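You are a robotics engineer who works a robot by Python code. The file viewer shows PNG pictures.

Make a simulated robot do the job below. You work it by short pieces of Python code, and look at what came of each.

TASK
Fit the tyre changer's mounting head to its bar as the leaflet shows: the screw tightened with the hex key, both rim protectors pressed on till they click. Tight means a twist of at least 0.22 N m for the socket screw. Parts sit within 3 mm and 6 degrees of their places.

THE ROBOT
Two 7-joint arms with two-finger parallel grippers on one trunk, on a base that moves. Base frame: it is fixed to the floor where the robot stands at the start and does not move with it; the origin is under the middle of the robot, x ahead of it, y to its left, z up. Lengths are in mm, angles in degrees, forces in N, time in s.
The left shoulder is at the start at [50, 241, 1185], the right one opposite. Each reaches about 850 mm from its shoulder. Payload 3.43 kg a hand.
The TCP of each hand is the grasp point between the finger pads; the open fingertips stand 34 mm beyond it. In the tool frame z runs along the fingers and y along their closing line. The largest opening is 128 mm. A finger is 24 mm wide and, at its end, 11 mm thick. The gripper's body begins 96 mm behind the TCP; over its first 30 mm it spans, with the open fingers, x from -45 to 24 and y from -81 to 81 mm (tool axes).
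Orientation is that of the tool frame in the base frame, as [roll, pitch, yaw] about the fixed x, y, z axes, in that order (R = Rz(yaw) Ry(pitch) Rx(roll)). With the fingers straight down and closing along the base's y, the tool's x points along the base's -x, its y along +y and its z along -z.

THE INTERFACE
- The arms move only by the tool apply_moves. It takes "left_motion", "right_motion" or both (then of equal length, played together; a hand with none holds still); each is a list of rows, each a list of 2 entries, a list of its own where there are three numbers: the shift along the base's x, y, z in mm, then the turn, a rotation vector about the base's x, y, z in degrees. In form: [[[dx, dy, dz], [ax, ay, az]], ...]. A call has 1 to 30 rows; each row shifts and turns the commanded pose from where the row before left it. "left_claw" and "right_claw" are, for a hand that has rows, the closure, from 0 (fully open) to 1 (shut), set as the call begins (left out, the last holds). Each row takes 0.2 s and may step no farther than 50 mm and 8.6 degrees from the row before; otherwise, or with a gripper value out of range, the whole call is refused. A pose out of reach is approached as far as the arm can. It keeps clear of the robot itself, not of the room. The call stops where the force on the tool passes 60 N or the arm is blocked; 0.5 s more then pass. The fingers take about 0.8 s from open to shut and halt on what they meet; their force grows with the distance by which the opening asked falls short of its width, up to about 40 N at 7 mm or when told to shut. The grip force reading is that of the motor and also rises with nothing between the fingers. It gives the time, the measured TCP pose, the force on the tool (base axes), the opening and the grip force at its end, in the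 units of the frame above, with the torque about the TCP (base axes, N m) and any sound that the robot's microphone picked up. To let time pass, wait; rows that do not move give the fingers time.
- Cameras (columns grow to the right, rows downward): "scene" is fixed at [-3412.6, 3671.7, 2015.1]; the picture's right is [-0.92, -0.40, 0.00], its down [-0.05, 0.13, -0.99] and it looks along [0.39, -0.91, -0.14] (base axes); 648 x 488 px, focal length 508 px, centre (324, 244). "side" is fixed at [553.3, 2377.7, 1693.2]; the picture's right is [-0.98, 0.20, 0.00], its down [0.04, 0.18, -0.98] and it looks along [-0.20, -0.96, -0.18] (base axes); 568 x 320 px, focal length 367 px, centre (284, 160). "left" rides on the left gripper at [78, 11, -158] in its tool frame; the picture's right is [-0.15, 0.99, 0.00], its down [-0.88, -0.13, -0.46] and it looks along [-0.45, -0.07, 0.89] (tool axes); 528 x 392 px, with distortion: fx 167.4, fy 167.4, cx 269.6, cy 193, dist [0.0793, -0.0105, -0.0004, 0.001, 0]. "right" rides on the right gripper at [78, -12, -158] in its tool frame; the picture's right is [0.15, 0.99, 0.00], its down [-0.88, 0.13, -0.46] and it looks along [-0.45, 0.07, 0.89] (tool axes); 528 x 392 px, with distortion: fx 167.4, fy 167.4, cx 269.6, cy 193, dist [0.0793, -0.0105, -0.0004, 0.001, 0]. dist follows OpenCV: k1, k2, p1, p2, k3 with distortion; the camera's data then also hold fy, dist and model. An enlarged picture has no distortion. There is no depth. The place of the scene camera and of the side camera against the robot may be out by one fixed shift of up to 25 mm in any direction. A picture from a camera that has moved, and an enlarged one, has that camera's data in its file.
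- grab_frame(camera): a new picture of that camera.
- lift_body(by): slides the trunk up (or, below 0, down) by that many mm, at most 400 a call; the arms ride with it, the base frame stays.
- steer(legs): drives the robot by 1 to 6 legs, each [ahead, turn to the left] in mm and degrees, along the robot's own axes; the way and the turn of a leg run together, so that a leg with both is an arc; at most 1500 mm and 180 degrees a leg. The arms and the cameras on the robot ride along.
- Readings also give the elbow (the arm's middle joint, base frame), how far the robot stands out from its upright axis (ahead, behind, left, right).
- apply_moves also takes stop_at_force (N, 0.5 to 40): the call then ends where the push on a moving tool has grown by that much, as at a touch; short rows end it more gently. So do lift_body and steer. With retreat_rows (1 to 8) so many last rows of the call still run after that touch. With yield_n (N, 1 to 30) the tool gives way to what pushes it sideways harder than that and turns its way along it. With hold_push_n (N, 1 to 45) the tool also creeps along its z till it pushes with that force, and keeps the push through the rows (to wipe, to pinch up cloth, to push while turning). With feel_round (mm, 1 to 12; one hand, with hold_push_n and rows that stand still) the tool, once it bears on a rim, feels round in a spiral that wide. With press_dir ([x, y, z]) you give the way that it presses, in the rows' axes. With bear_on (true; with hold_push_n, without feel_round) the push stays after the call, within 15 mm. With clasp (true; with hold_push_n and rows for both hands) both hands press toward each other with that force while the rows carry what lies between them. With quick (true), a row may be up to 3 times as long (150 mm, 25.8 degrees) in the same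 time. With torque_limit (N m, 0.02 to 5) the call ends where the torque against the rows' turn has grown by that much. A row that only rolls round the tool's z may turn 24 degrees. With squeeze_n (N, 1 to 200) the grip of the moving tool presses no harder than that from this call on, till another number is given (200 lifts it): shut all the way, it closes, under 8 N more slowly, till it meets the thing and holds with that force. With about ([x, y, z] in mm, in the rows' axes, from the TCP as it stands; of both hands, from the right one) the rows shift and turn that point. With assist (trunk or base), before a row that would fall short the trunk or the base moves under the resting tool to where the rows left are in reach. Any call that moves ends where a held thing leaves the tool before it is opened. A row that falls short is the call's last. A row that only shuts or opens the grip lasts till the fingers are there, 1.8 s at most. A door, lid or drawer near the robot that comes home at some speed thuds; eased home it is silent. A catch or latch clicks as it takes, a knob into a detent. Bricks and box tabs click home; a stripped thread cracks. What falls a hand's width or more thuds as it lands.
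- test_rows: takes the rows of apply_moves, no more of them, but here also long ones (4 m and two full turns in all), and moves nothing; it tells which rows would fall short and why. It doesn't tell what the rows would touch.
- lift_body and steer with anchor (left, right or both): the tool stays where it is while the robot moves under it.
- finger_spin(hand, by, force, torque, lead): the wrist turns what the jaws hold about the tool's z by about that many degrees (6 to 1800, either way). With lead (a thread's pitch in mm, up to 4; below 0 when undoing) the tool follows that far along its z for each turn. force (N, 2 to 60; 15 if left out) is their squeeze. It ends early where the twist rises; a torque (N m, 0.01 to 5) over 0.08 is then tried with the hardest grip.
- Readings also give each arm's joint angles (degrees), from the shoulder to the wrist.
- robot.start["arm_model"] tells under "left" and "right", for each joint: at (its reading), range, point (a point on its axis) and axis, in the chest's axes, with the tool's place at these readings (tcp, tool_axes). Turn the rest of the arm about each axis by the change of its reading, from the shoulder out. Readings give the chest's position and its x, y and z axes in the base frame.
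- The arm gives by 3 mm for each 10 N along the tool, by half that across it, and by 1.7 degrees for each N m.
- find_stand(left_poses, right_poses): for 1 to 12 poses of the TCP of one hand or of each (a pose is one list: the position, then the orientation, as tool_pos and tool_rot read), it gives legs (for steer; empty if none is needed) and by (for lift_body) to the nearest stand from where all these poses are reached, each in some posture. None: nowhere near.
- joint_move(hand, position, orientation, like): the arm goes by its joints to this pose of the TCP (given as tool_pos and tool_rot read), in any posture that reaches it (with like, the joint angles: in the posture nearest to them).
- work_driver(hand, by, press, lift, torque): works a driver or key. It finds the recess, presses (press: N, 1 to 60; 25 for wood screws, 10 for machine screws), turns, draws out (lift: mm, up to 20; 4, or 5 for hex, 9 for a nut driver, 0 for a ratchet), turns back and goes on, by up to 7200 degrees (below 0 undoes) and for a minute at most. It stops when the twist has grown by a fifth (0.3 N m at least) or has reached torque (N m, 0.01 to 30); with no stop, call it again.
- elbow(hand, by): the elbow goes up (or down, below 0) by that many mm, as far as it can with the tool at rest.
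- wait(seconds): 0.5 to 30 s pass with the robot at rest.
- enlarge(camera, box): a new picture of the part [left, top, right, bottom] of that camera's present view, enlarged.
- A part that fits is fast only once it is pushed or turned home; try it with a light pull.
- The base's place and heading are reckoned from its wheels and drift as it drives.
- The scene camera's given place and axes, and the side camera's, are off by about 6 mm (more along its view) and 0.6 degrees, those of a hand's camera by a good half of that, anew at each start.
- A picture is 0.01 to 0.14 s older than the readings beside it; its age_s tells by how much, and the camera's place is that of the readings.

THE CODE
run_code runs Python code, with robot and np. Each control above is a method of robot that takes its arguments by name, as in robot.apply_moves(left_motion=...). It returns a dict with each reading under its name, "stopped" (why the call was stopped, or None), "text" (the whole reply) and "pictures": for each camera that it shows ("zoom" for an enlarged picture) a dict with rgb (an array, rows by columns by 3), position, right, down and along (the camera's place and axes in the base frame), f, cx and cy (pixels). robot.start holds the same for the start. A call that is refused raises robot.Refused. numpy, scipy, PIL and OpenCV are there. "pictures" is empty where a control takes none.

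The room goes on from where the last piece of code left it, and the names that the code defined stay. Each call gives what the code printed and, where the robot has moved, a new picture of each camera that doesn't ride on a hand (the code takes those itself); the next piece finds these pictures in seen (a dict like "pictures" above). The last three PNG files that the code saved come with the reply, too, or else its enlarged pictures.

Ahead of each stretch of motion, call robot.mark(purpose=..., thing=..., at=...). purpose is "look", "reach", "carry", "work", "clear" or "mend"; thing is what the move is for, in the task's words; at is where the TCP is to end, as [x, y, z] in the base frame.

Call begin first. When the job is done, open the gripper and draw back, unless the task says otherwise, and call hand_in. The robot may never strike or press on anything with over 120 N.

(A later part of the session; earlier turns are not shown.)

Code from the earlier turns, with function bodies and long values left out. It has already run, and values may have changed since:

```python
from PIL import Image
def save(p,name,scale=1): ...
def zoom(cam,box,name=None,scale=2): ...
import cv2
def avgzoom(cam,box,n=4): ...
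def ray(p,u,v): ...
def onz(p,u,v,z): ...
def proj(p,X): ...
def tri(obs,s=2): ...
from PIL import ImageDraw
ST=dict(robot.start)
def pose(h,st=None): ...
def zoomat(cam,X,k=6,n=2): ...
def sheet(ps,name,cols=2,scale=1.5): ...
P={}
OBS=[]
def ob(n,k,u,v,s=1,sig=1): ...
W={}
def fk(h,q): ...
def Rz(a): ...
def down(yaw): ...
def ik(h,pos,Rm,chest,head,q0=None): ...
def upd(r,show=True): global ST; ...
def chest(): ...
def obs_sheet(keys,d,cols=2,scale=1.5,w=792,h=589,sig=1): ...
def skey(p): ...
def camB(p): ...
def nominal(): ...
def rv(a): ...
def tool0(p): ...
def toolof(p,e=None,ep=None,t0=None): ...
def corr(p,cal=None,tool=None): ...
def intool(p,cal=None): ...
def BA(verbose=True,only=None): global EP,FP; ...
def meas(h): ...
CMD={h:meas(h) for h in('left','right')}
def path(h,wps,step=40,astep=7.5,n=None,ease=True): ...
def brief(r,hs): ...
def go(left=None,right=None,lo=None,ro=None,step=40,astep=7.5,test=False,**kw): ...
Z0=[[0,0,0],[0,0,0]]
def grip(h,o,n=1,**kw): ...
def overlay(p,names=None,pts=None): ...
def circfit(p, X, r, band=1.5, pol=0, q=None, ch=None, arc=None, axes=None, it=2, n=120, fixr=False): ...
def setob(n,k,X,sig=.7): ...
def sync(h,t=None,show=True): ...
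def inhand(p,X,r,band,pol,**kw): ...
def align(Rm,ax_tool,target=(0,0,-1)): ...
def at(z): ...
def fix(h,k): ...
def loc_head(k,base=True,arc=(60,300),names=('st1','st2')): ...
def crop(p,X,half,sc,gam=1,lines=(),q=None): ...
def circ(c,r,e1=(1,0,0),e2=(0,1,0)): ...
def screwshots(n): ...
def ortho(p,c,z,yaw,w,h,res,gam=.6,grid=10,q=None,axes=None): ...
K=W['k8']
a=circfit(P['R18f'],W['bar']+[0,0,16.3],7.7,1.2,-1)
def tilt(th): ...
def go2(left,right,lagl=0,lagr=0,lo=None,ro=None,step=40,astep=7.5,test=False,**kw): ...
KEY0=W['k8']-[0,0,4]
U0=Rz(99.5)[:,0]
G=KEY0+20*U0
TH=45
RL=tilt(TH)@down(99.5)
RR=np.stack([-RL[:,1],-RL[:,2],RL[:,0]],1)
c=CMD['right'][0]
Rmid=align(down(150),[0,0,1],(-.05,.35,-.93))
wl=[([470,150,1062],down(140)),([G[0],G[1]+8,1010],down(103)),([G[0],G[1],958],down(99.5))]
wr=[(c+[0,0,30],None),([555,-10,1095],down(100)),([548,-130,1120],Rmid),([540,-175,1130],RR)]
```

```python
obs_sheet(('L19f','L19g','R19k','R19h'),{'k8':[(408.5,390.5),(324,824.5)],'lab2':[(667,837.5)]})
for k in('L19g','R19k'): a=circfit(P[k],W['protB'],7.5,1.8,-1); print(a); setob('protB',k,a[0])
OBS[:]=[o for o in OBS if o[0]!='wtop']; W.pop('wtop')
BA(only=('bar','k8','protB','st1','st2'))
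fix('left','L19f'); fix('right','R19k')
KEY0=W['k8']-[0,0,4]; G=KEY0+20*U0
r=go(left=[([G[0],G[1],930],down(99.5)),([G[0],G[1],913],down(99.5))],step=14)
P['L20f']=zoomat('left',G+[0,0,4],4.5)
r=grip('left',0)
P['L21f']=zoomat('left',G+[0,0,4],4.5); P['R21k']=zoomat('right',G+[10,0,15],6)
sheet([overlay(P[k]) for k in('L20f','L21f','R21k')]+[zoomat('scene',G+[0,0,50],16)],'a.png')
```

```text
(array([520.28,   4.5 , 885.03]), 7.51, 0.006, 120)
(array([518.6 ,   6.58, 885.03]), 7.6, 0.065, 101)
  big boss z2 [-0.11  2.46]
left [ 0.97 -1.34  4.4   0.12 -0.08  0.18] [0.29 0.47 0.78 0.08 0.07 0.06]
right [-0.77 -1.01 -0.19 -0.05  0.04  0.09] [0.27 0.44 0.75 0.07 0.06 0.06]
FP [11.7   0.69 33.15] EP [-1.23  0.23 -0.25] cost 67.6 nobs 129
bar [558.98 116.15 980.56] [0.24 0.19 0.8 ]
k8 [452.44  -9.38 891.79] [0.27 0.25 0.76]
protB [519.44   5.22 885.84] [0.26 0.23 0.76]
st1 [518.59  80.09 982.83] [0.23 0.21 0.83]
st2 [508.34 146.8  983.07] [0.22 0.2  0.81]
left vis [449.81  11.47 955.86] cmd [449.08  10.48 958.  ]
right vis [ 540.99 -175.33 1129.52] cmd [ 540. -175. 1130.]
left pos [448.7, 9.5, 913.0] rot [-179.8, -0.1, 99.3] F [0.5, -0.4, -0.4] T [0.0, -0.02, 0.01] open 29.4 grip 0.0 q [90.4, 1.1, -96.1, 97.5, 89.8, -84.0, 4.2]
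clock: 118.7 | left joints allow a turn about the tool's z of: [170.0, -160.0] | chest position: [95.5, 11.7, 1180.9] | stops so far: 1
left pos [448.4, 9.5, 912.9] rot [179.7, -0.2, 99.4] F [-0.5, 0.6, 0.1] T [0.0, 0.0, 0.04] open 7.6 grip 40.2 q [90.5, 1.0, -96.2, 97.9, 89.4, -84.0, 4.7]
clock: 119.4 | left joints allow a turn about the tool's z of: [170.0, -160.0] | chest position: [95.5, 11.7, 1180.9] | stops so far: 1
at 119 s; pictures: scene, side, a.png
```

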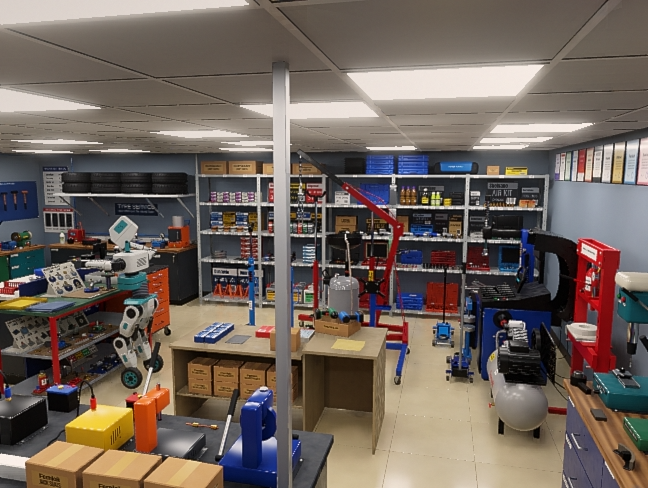

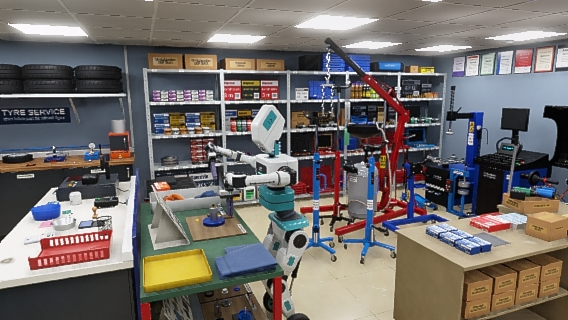

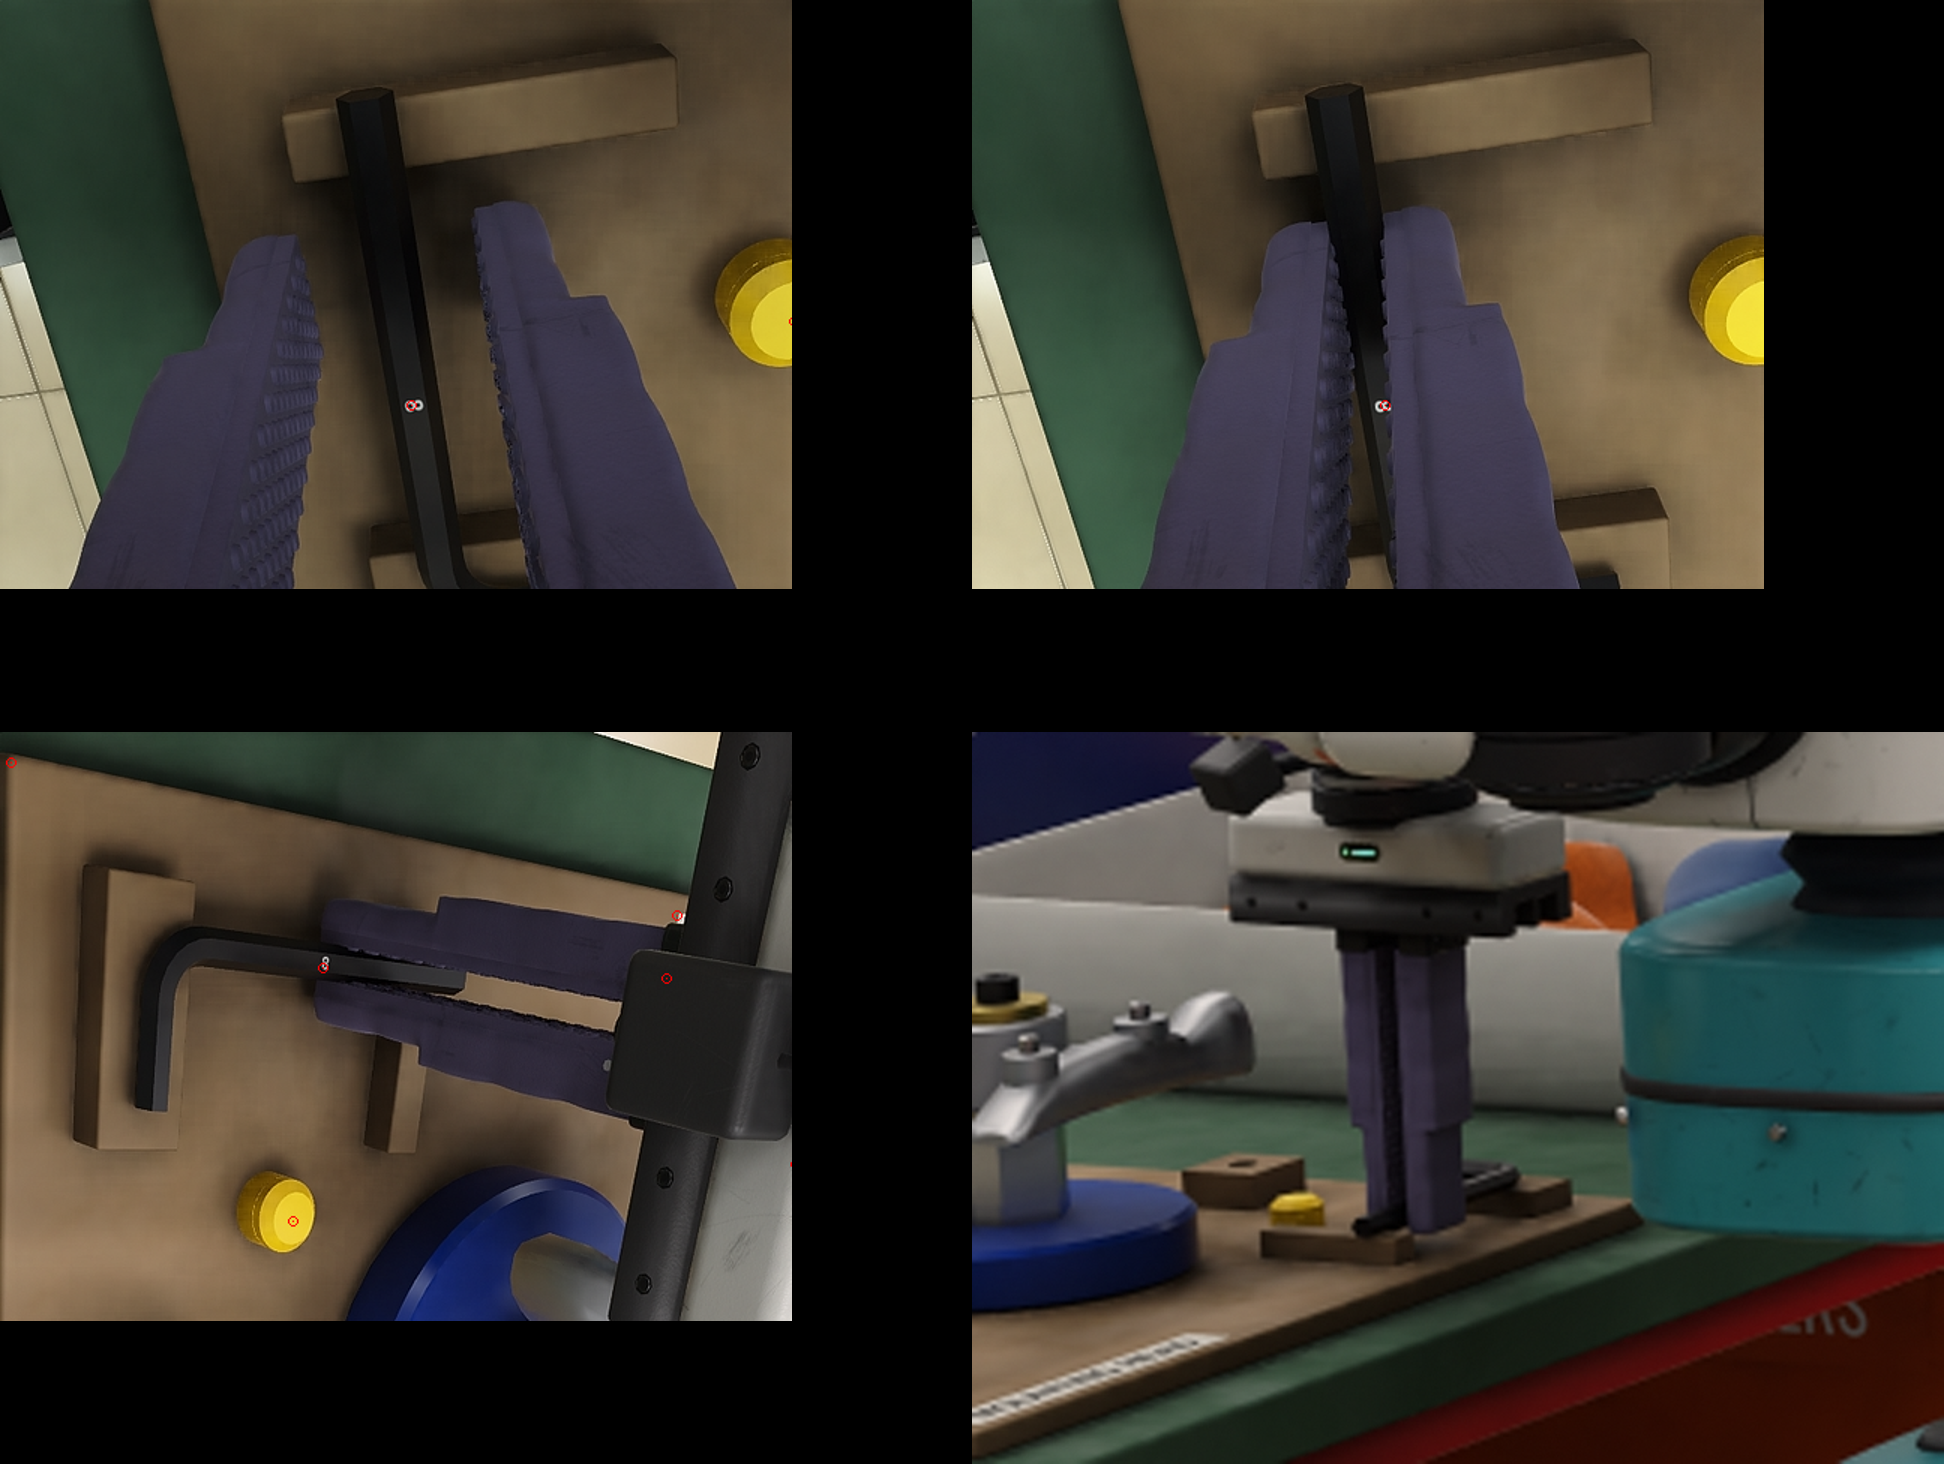

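```python
CMD['left']=(np.array([448.8,9.6,913.]),CMD['left'][1]); PICK=CMD['left']
KL=np.array([-19.2,0,25.2]); HL=np.array([470,15,1075.]); Kc=HL+RL@KL; u=RL[:,0]
wl=[([450,10,985],down(99.5)),(HL,RL)]; wr=[(Kc-105*u,RR)]
t=go2(wl,wr,lagr=6,test=True)
if 'every row' in t:
    robot.mark(purpose='carry',thing='hex key',at=list(HL))
    r=go2(wl,wr,lagr=6,ro=32)
    P['R22']=zoomat('right',Kc-15*u+[10,0,0],6,4); P['L22']=zoomat('left',Kc,3.5,4); P['L22t']=zoomat('left',Kc+35*u,6,4); P['S22']=zoomat('side',Kc,8,4); P['C22']=zoomat('scene',Kc,20,4)
    def keylines(c,u,s):
        n=np.cross(s,u); L=[]
        for a in np.radians(np.arange(0,360,60)):
            ds,dn=4.62*np.cos(a),4.62*np.sin(a); pts=[c+54.7*u+ds*s+dn*n]; Rb=14.5
            for b in np.linspace(0,np.pi/2,7): pts.append(c+(-50.7+Rb)*u+Rb*s+(Rb-ds)*(-np.cos(b)*s-np.sin(b)*u)+dn*n)
            pts.append(c+(-50.7+ds)*u+39*s+dn*n); L.append(np.array(pts))
        L+= [np.array([l[0] for l in L]+[L[0][0]]),np.array([l[-1] for l in L[:6]]+[L[0][-1]])]
        return L
    tl,Rl=meas('left'); LN=keylines(tl+Rl@KL,Rl[:,0],Rl[:,1])
    sheet([crop(P[k],Kc,190,2,.55,LN) for k in('R22','L22','S22','C22')],'a.png',2,1)
```

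```text
10 tcp gap [207. 207. 206. 206. 206. 205. 188. 154. 121. 106.]
every row is in reach
left pos [470.3, 15.0, 1077.2] rot [-179.9, 44.9, 99.8] F [0.0, 0.0, -1.1] T [0.0, 0.01, 0.0] open 7.6 grip 39.7 q [82.5, 29.8, -69.6, 115.5, 96.9, -63.4, -7.7]
right pos [486.4, -89.9, 1145.2] rot [135.1, 0.1, -170.5] F [0.5, -0.1, -0.7] T [-0.02, 0.02, 0.04] open 32.4 grip 0.1 q [92.8, 73.2, -67.0, 118.0, -48.5, 76.5, -128.2]
clock: 122.0 | left joints allow a turn about the tool's z of: [160.0, -180.0] | right joints allow a turn about the tool's z of: [310.0, -40.0] | chest position: [95.5, 11.6, 1181.0] | stops so far: 1
at 122 s; pictures: scene, side, a.png
```

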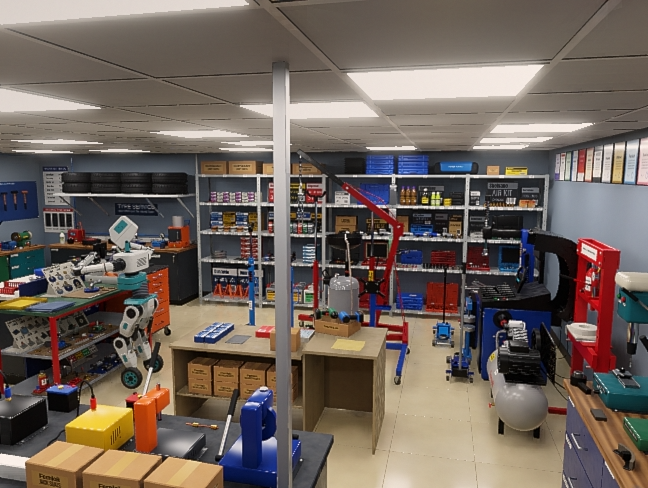

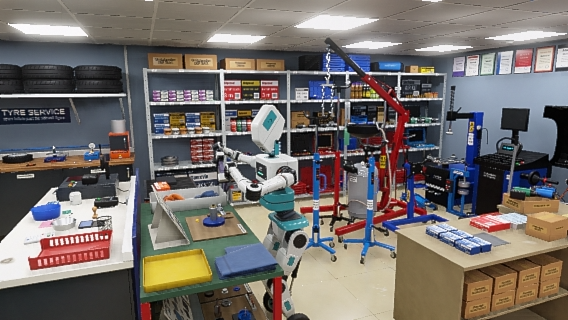

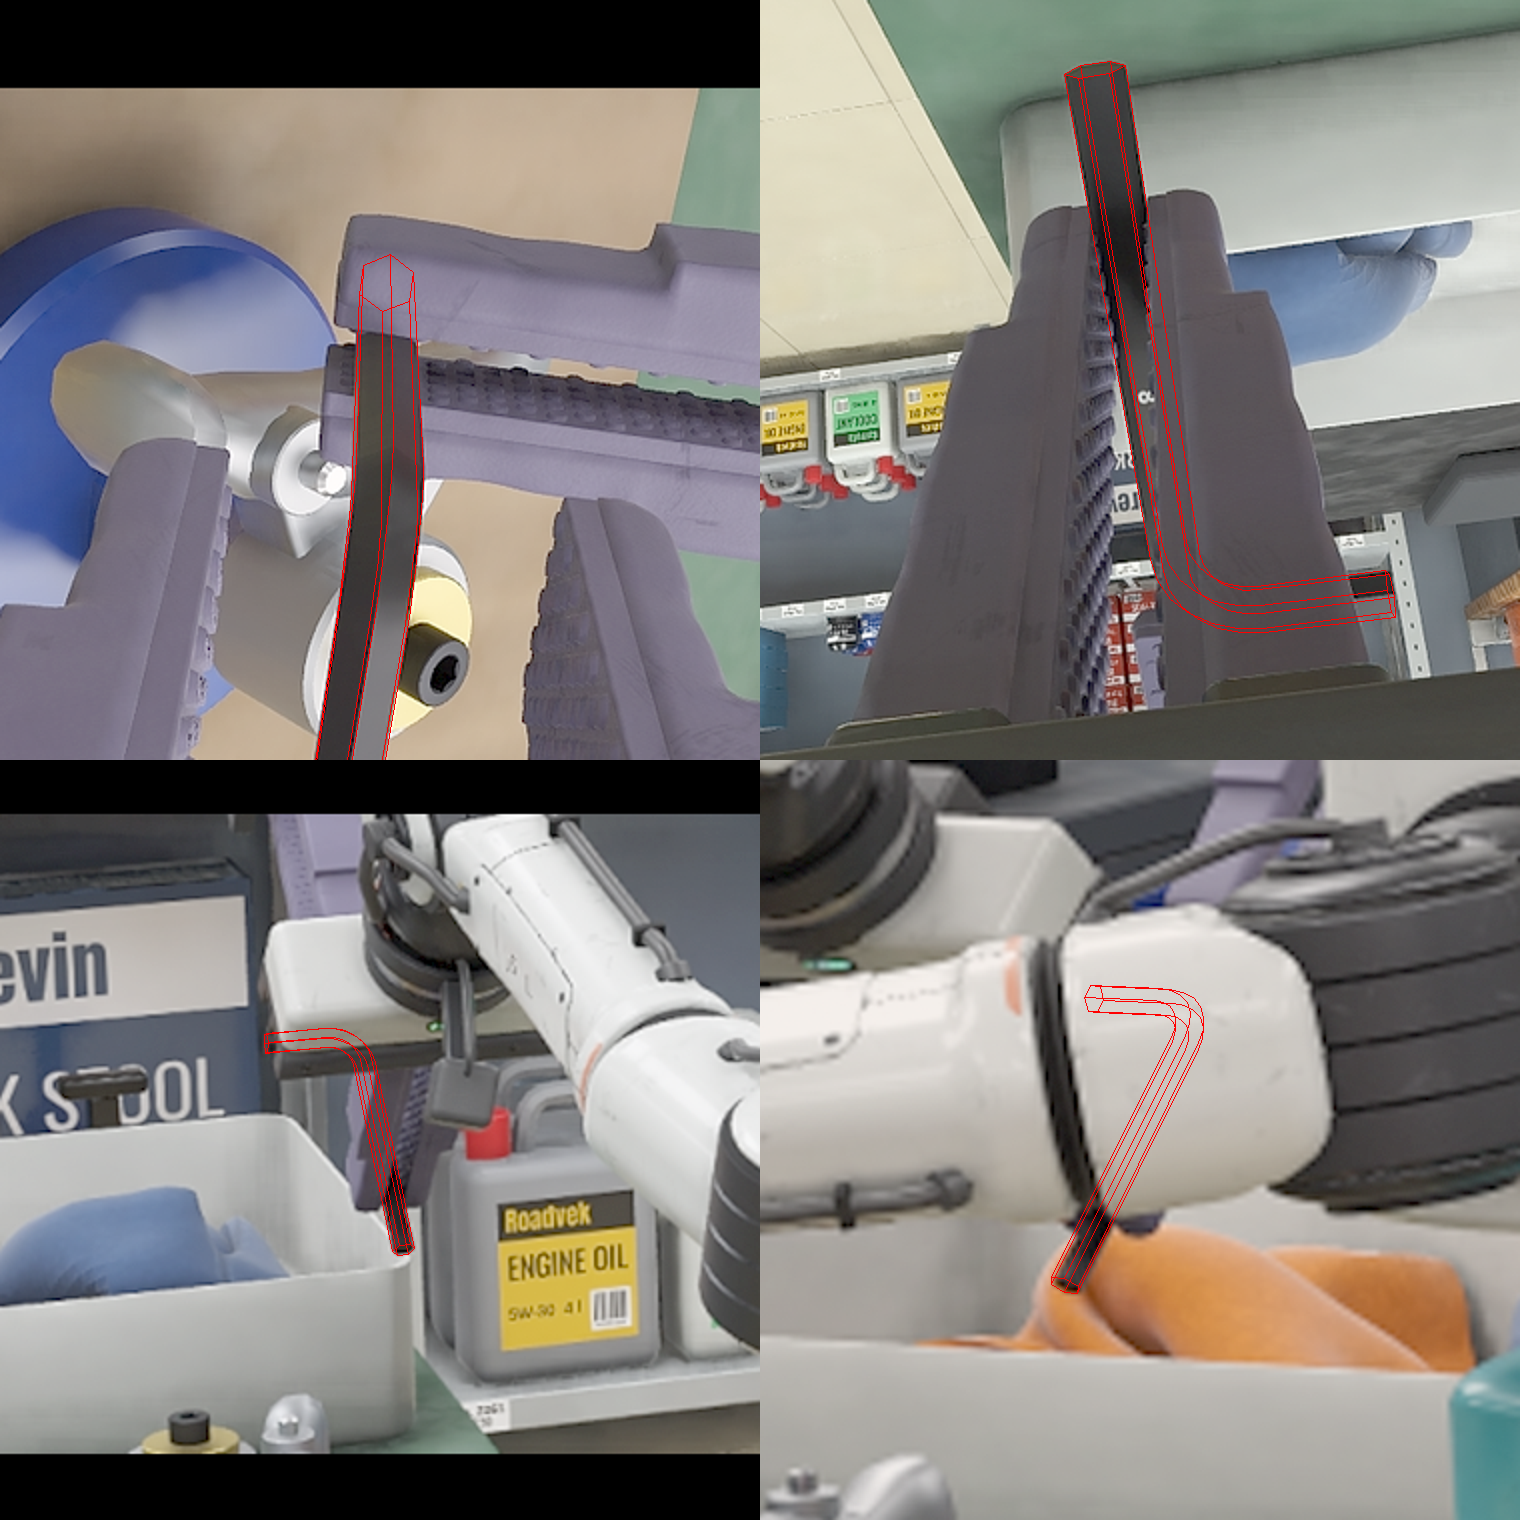

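```python
tl,Rl=meas('left'); tr,Rr=meas('right'); Kc=tl+Rl@KL; u=Rl[:,0]; s=Rl[:,1]
print('key in right',Rr.T@(Kc-tr),Rr.T@u*100,Rr.T@s*100)
P['R22b']=zoomat('right',Kc-40*u+15*s,5,3); im0=crop(P['R22b'],Kc-40*u+15*s,190,2,.55,keylines(Kc,u,s))
CMD['right']=(tr,Rr); RR2=np.stack([-s,-Rl[:,2],u],1)
robot.mark(purpose='reach',thing='hex key',at=list(Kc-45*u))
r=go(right=[(Kc-85*u,RR2),(Kc-45*u,RR2)],step=16)
tl,Rl=meas('left'); tr,Rr=meas('right'); Kc=tl+Rl@KL; u=Rl[:,0]; s=Rl[:,1]
print('key in right',Rr.T@(Kc-tr),Rr.T@u*100,Rr.T@s*100)
P['R23']=zoomat('right',Kc-30*u+10*s,4,4); P['L23']=zoomat('left',Kc,3.5,4); P['S23']=zoomat('side',Kc,8,4)
LN=keylines(Kc,u,s)
sheet([im0]+[crop(P[k],Kc-(30*u-10*s)*(k=='R23'),190,2,.55,LN) for k in('R23','L23','S23')],'a.png',2,1)
```

```text
key in right [ -1.4    1.24 104.48] [  0.39   0.48 100.  ] [-100.      0.08    0.39]
right pos [480.8, -48.4, 1102.9] rot [134.6, -0.1, -170.5] F [-0.5, 0.6, -0.7] T [0.0, 0.03, 0.01] open 32.4 grip 0.1 q [88.1, 69.3, -69.9, 122.5, -55.0, 67.7, -125.2]
clock: 123.6 | right joints allow a turn about the tool's z of: [310.0, -50.0] | chest position: [95.5, 11.6, 1181.0] | stops so far: 1
key in right [-0.86  1.03 45.59] [ -0.05  -0.32 100.  ] [-100.      0.29   -0.05]
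at 124 s; pictures: scene, side, a.png
```

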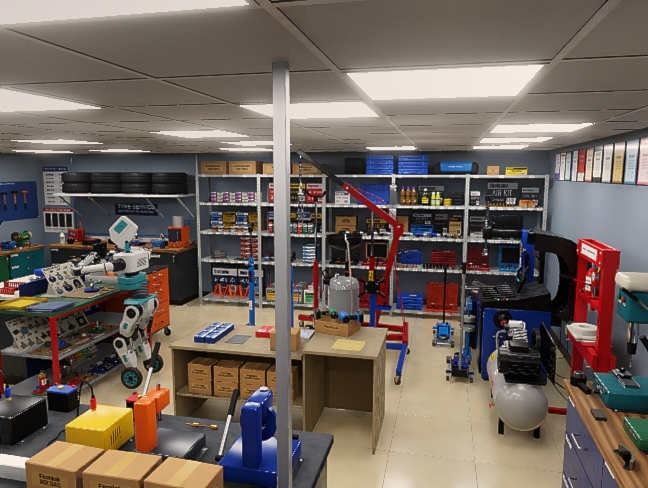

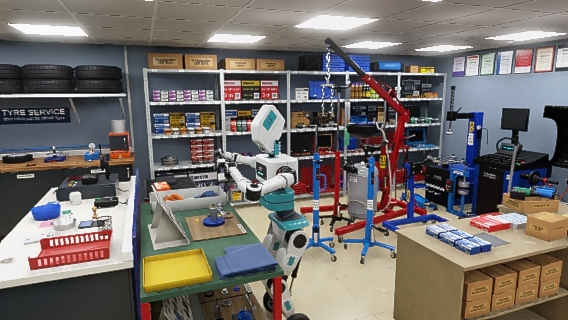

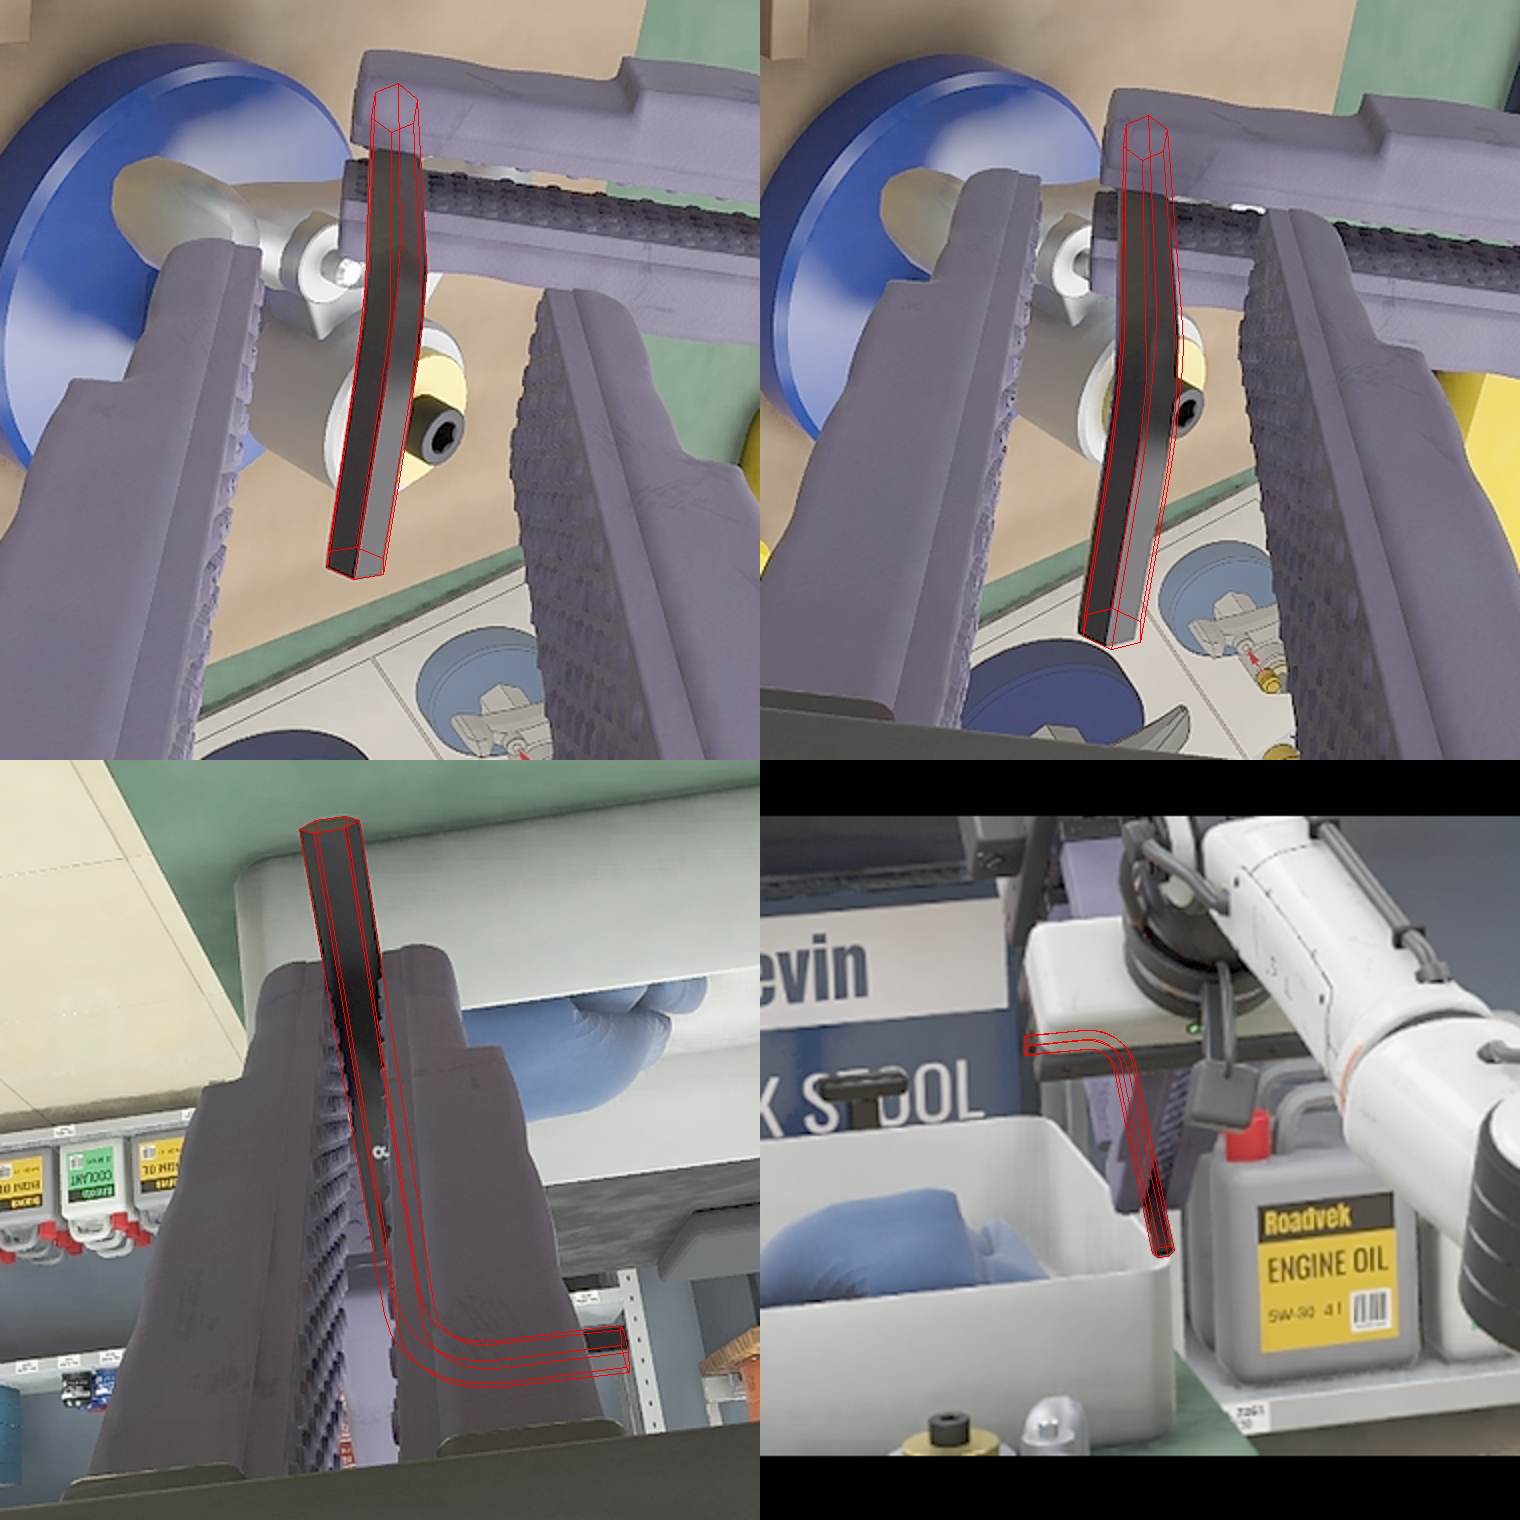

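```python
r=go(right=[(CMD['right'][0]+Rr@np.array([-.5,.5,0]),None)],ro=0,squeeze_n=200)
if r['right_gripper_force']<30: r=grip('right',0)
print(r['left_contact_force'],r['left_torque'])
assert 5<r['right_opening']<9.5
HAND_L=meas('left'); HAND_R=meas('right'); CMD['left']=HAND_L; CMD['right']=HAND_R
robot.mark(purpose='clear',thing='hex key',at=[480,275,1120])
r=grip('left',30)
B=W['bar']; tl,Rl=HAND_L
wl=[(tl-40*Rl[:,2],RL),([480,275,1120],RL)]
wr=[([520,30,1128],align(down(191),[0,0,1],(-.06,.38,-.92))),([B[0],B[1],1108],down(193))]
t=go2(wl,wr,lagr=3,test=True)
if 'every row' in t:
    robot.mark(purpose='carry',thing='hex key',at=[B[0],B[1],1103])
    r=go2(wl,wr,lagr=3)
    tr,Rr=meas('right'); KR=np.array([-.3,0,45.6]); Kc=tr+Rr@KR; u=Rr[:,2]; s=-Rr[:,0]; tip=Kc+54.7*u; print('tip',tip)
    P['R24']=zoomat('right',tip+[10,0,15],4.5,4); P['R24g']=zoomat('right',B+[-25,0,0],6,3); P['L24']=zoomat('left',tip,6,4); P['S24']=zoomat('side',tip+[0,0,20],10,4); P['C24']=zoomat('scene',tip+[0,0,20],24,4)
    LN=keylines(Kc,u,s)+[circ(B+[0,0,16.3],8)]
    sheet([crop(P[k],tip+[0,0,20],190,2,.55,LN) for k in('R24','L24','S24','C24')],'a.png',2,1)
```

```text
right pos [480.9, -47.3, 1103.3] rot [134.6, -0.1, -170.5] F [0.6, 0.1, -0.1] T [0.02, 0.01, -0.01] open 7.8 grip 39.8 q [88.1, 69.1, -69.9, 122.3, -55.1, 67.7, -125.3]
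clock: 124.3 | right joints allow a turn about the tool's z of: [320.0, -50.0] | chest position: [95.5, 11.7, 1181.0] | stops so far: 1
[0.2, 1.3, 0.0] [0.05, -0.02, 0.0]
left pos [470.3, 15.2, 1076.9] rot [-180.0, 44.9, 99.6] F [0.2, -0.9, 0.5] T [0.01, -0.02, 0.01] open 29.7 grip 0.1 q [82.4, 29.9, -69.5, 115.5, 96.8, -63.2, -7.8]
clock: 125.1 | left joints allow a turn about the tool's z of: [160.0, -180.0] | chest position: [95.5, 11.7, 1181.0] | stops so far: 1
11 tcp gap [ 73.  93. 115. 128. 133. 139. 146. 154. 163. 172. 177.]
every row is in reach
left pos [478.5, 274.8, 1121.8] rot [179.9, 45.3, 99.6] F [-0.7, -0.1, 0.0] T [0.0, 0.02, -0.01] open 29.7 grip 0.0 q [77.2, 61.4, -53.7, 102.5, 123.8, -85.3, -46.2]
right pos [558.2, 114.5, 1107.9] rot [-179.7, -0.2, -167.2] F [-0.5, -0.7, 0.0] T [0.0, -0.03, -0.04] open 7.7 grip 40.2 q [109.7, 5.5, -88.3, 70.7, -72.5, 100.0, -114.3]
clock: 127.8 | left joints allow a turn about the tool's z of: [130.0, -230.0] | right joints allow a turn about the tool's z of: [310.0, -60.0] | chest position: [95.4, 11.6, 1181.3] | stops so far: 1
tip [ 559.22  114.86 1007.19]
at 128 s; pictures: scene, side, a.png
```

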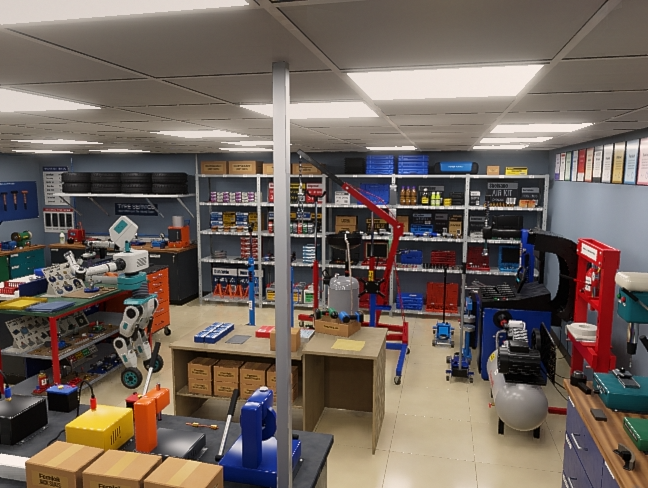

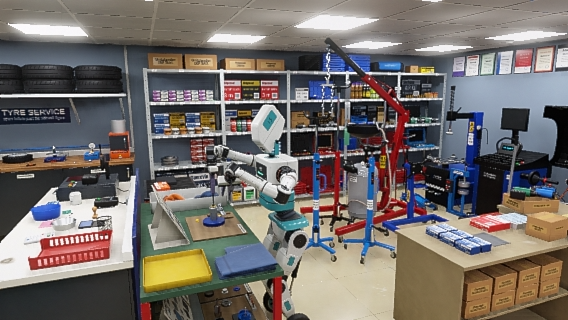

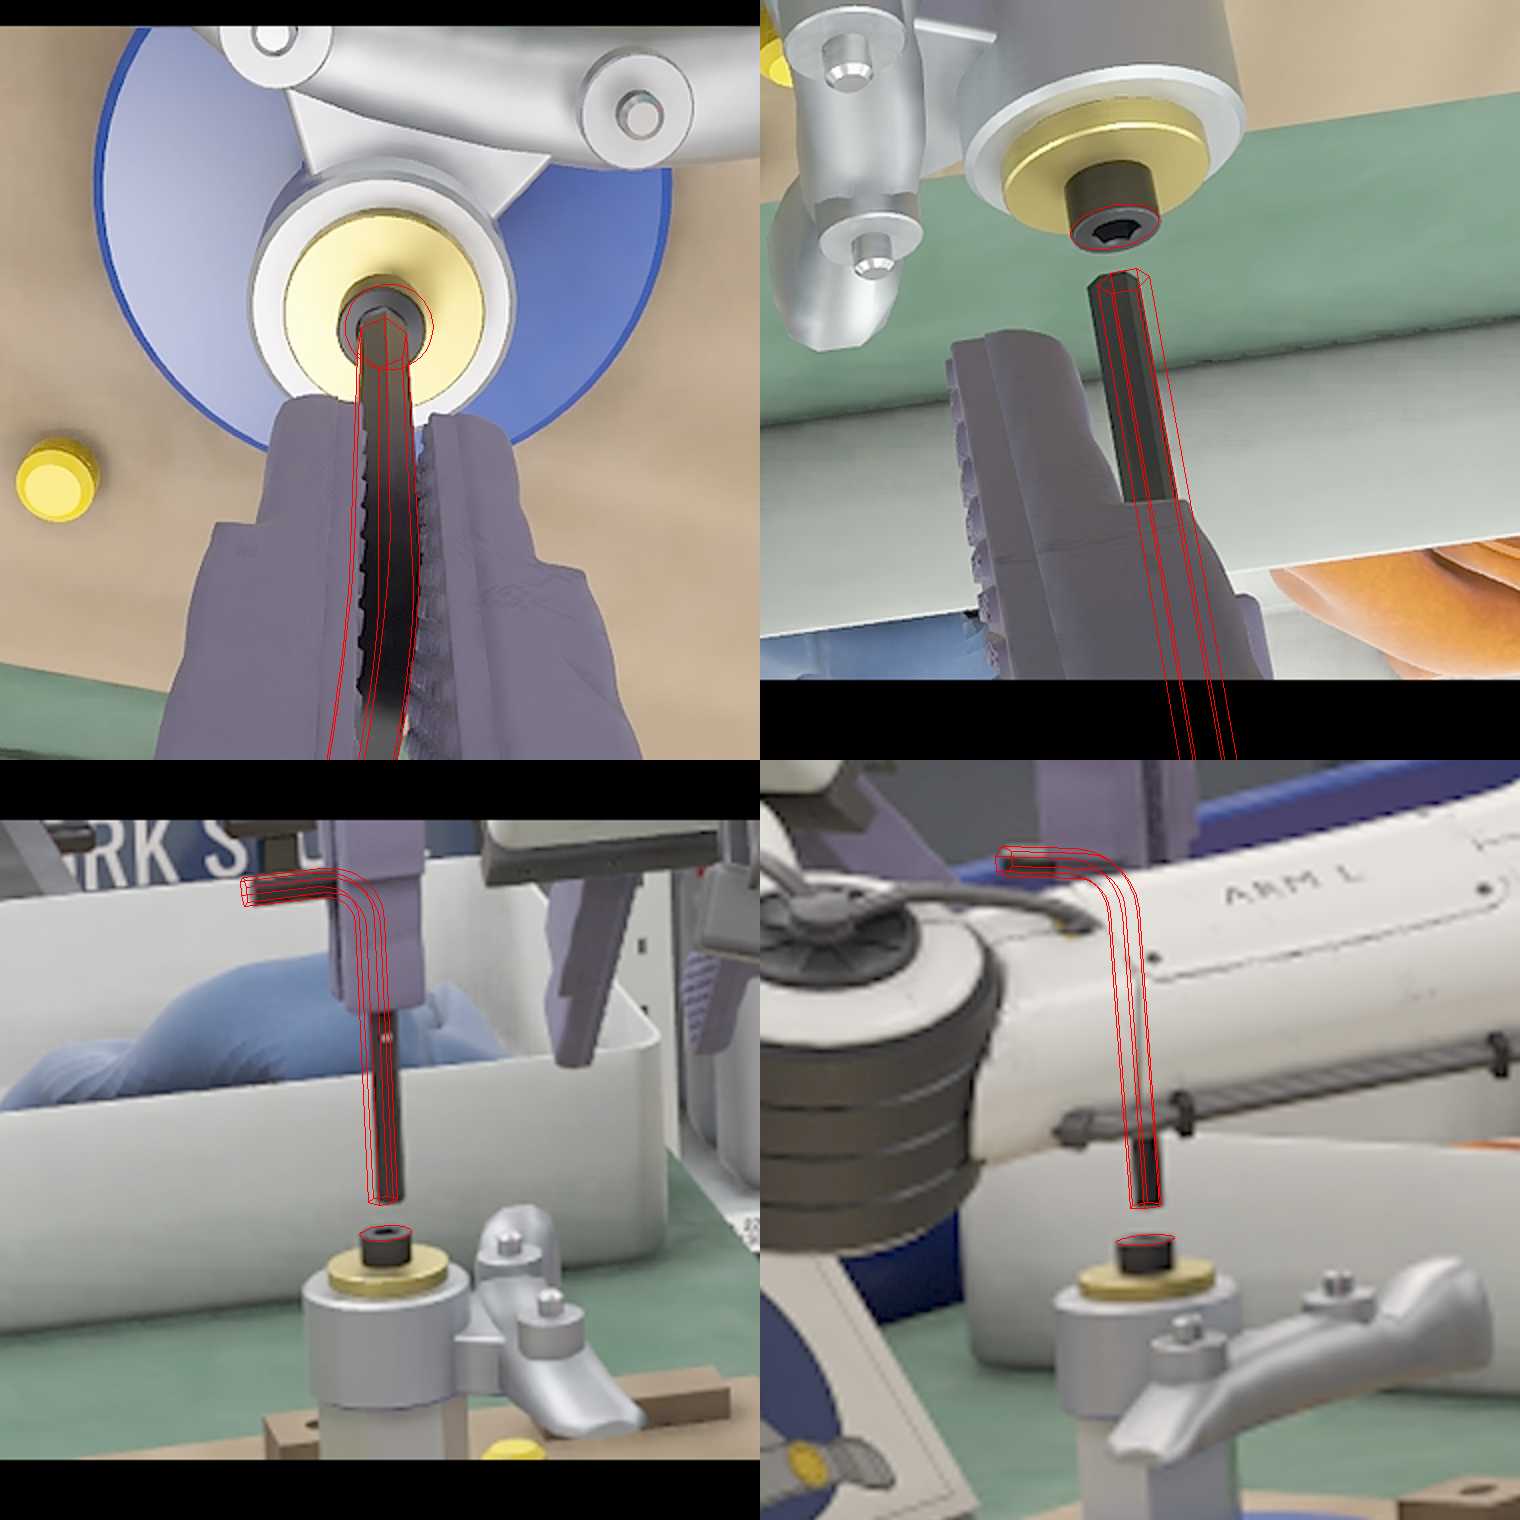

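```python
loc_head('R24g'); a=circfit(P['R24'],W['protA'],7.5,1.8,-1); setob('protA','R24',a[0]); BA(False)
tr,Rr=toolof(P['R24']); TIP=np.array([0.8,0,100.3]); tip=tr+Rr@TIP; B=W['bar']; print('tip',tip,'bar',B)
CMD['right']=(tr,Rr); Rg=down(193)
robot.mark(purpose='work',thing='socket screw',at=[B[0],B[1],1091])
def attip(z): return np.array([B[0],B[1],z])-Rg@TIP
r=go(right=[(attip(1000),Rg),(attip(989),Rg)],step=2,stop_at_force=6)
def keyshots(n):
    tr,Rr=meas('right'); tip=tr+Rr@TIP; print('tip',tip)
    P['R%d'%n]=zoomat('right',tip+[-15,0,5],5,3); P['L%d'%n]=zoomat('left',tip+[-15,0,0],6,3); P['S%d'%n]=zoomat('side',tip+[0,0,20],10,3); P['C%d'%n]=zoomat('scene',tip+[0,0,20],24,3)
    LN=[circ(tip,4.6),circ(B+[0,0,16.3],8),circ(W['st1'],2.85),circ(W['st2'],2.85)]
    sheet([crop(P[k+str(n)],tip+[0,0,15],190,2,.55,LN) for k in 'RLSC'],'a.png',2,1)
keyshots(25)
```

```text
st1 (array([520.9 ,  79.37, 975.83]), 10.05, 0.014, 120) (array([520.91,  79.36, 982.83]), 2.85, 0.015, 120)
st2 (array([510.38, 146.23, 976.07]), 10.05, 0.03, 120) (array([510.37, 146.25, 983.07]), 2.85, 0.029, 120)
base (array([560.03, 115.07, 897.68]), 67.1, 0.098, 68)
tip [ 556.23  115.12 1007.32] bar [559.08 116.06 980.61]
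right pos [561.3, 118.3, 1097.0] rot [180.0, 0.1, -166.8] F [1.0, 0.9, 0.7] T [0.02, -0.01, 0.01] open 7.7 grip 39.6 q [108.6, 5.6, -88.7, 71.0, -73.6, 98.7, -114.9]
clock: 130.5 | right joints allow a turn about the tool's z of: [310.0, -50.0] | chest position: [95.4, 11.7, 1181.3] | stops so far: 1 | stopped in row 11 (right hand): the force on the tool changed by as much as was asked; the commanded pose now lies on the row's line, as far along as the tool got
tip [561.24 118.45 997.13]
at 130 s; pictures: scene, side, a.png
```

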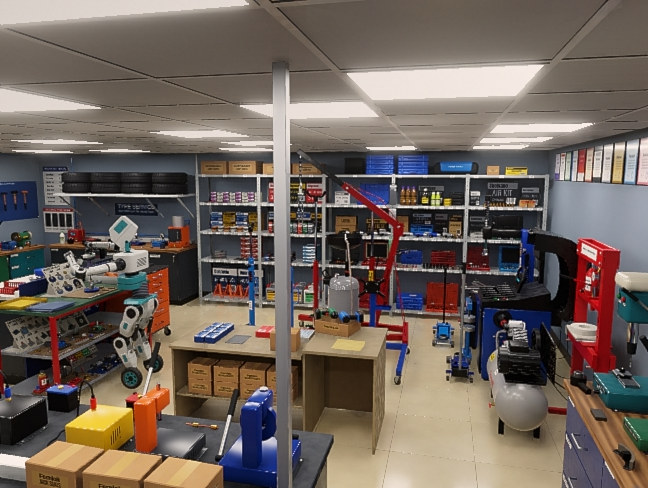

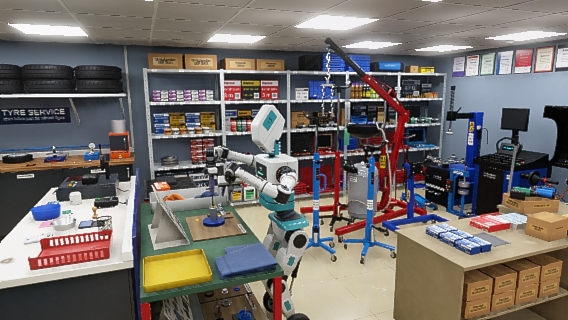

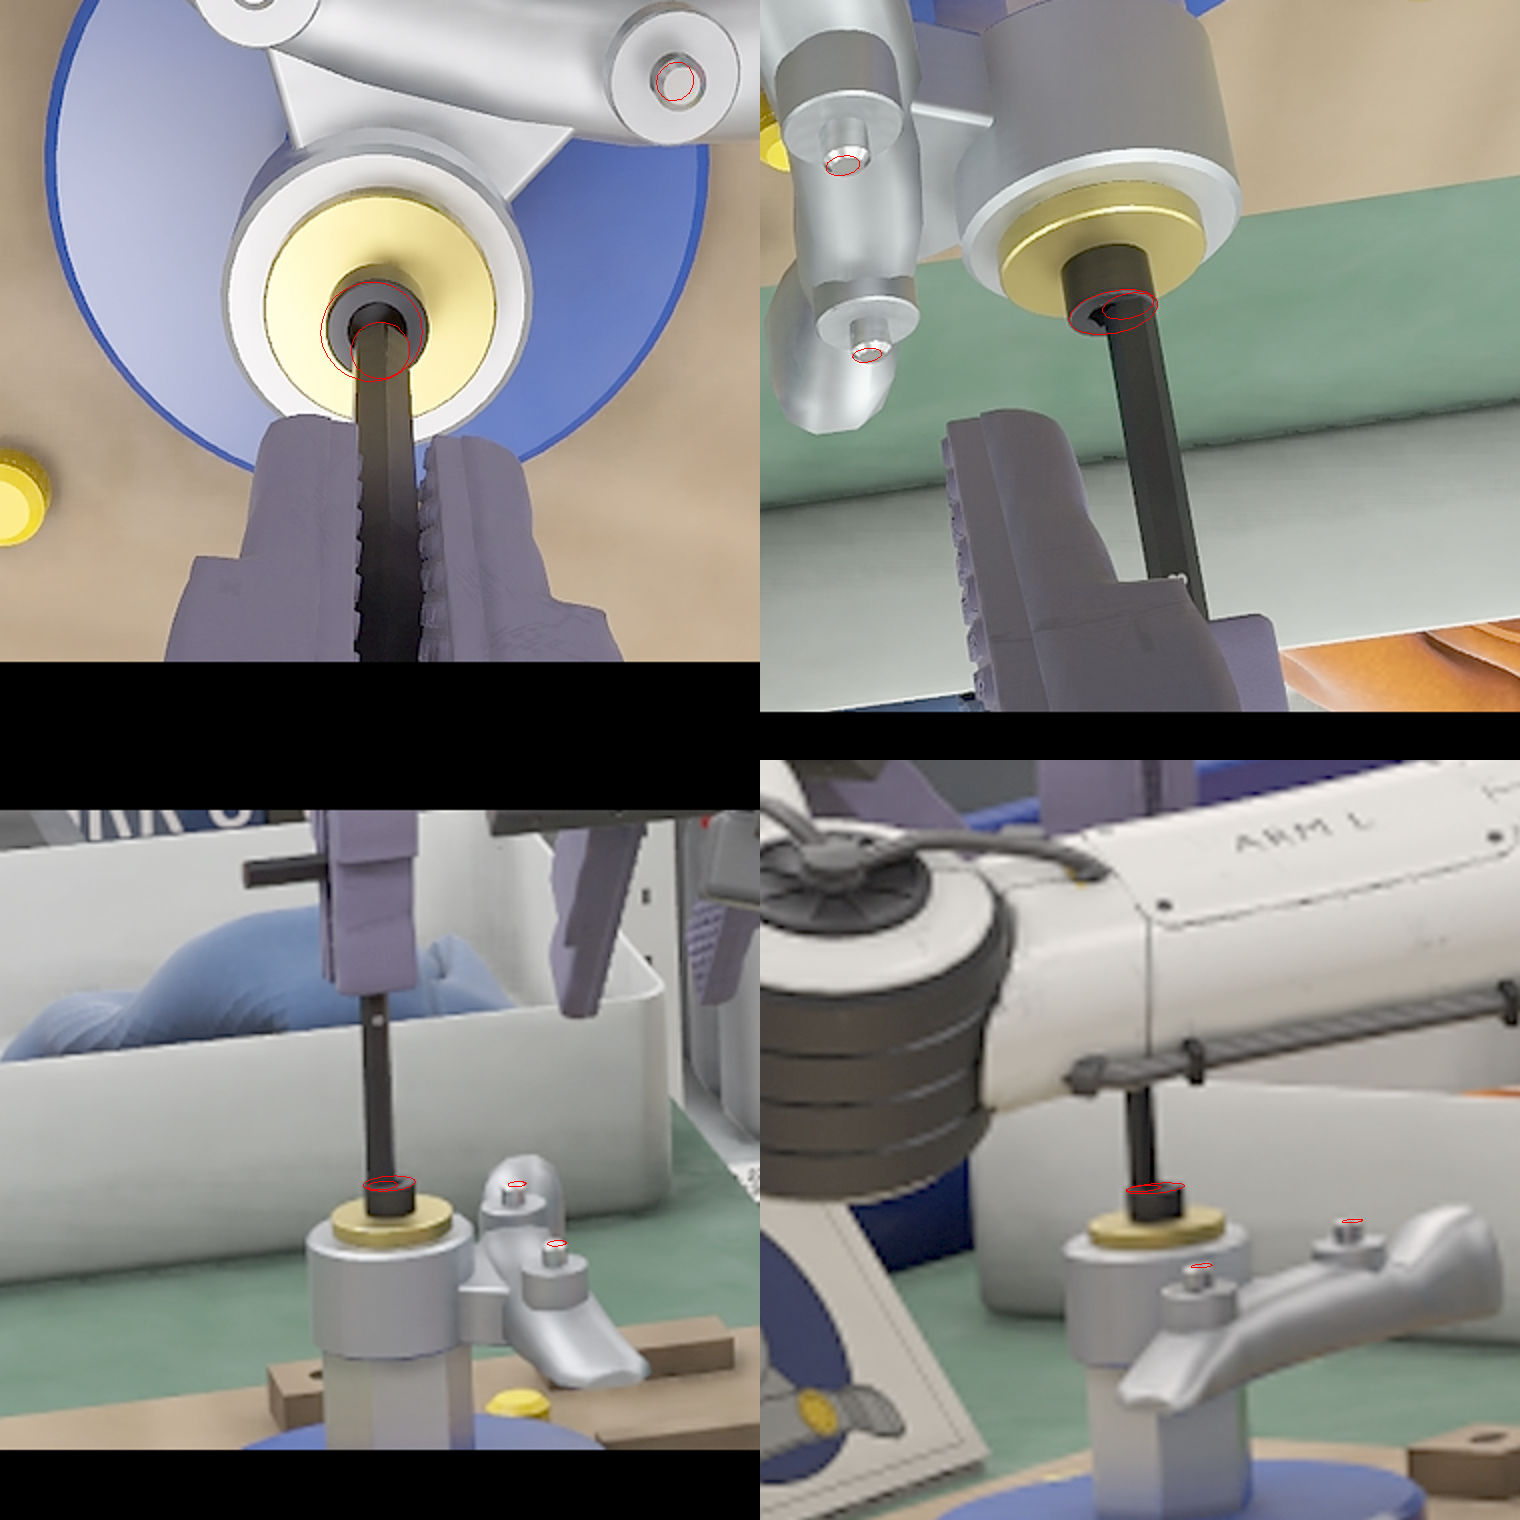

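```python
OBS[:]=[(('s1' if o[0]=='st1' else 's2' if o[0]=='st2' else o[0]),)+o[1:] if o[1]=='R24g' else o for o in OBS]
W['s1']=W['st1']+[1,0,0]; W['s2']=W['st2']+[1,0,0]
P['R25g']=zoomat('right',B+[-25,0,0],6,3); P['R25h']=zoomat('right',[600,80,890],4,3)
loc_head('R25g',False,names=('s1','s2'))
for k in('R25','R24'):
    a=circfit(P[k],W['base'],67.1,1.6,-1,arc=(30,330),fixr=True,n=240); print(k,'base',a); setob('base',k,a[0],.8)
OBS[:]=[o for o in OBS if not(o[0]=='base' and o[1]=='R24g')]
a=circfit(P['R25h'],W['protA'],7.5,1.8,-1); print(a); setob('protA','R25h',a[0])
W['sc']=B+[0,0,16]
for k in('R25g','R24g'):
    a=circfit(P[k],W['sc'],8,1.5,1,arc=(75,310),fixr=True); b=circfit(P[k],W['btop'],24.5,1.5,-1,fixr=True); print(k,'screw',a,'boss',b)
q=corr(P['L24']); 
def cropxy(p,X,half,sc,u,v):
    a,b=proj(corr(p),X); return int(a-half)+u/sc,int(b-half)+v/sc
sheet([P['L24'],P['L25'],P['R25g'],P['R24g']],'a.png',2,1.5)
```

```text
s1 (array([519.15,  81.09, 975.86]), 10.05, 0.007, 120) (array([519.17,  81.09, 982.86]), 2.85, 0.002, 120)
s2 (array([508.66, 147.93, 976.16]), 10.05, 0.039, 117) (array([508.66, 147.97, 983.16]), 2.85, 0.029, 120)
R25 base (array([557.88, 116.77, 897.78]), 67.1, 0.079, 113)
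R24 base (array([558.08, 115.79, 897.78]), 67.1, 0.078, 117)
(array([663.12,  61.21, 886.32]), 8.23, 0.145, 59)
R25g screw (array([558.27, 116.79, 996.61]), 8.0, 0.109, 81) boss (array([558.8 , 116.87, 981.78]), 24.5, 0.031, 102)
R24g screw (array([558.12, 115.64, 996.61]), 8.0, 0.133, 90) boss (array([558.68, 115.75, 981.78]), 24.5, 0.008, 97)
at 130 s; pictures: a.png
```

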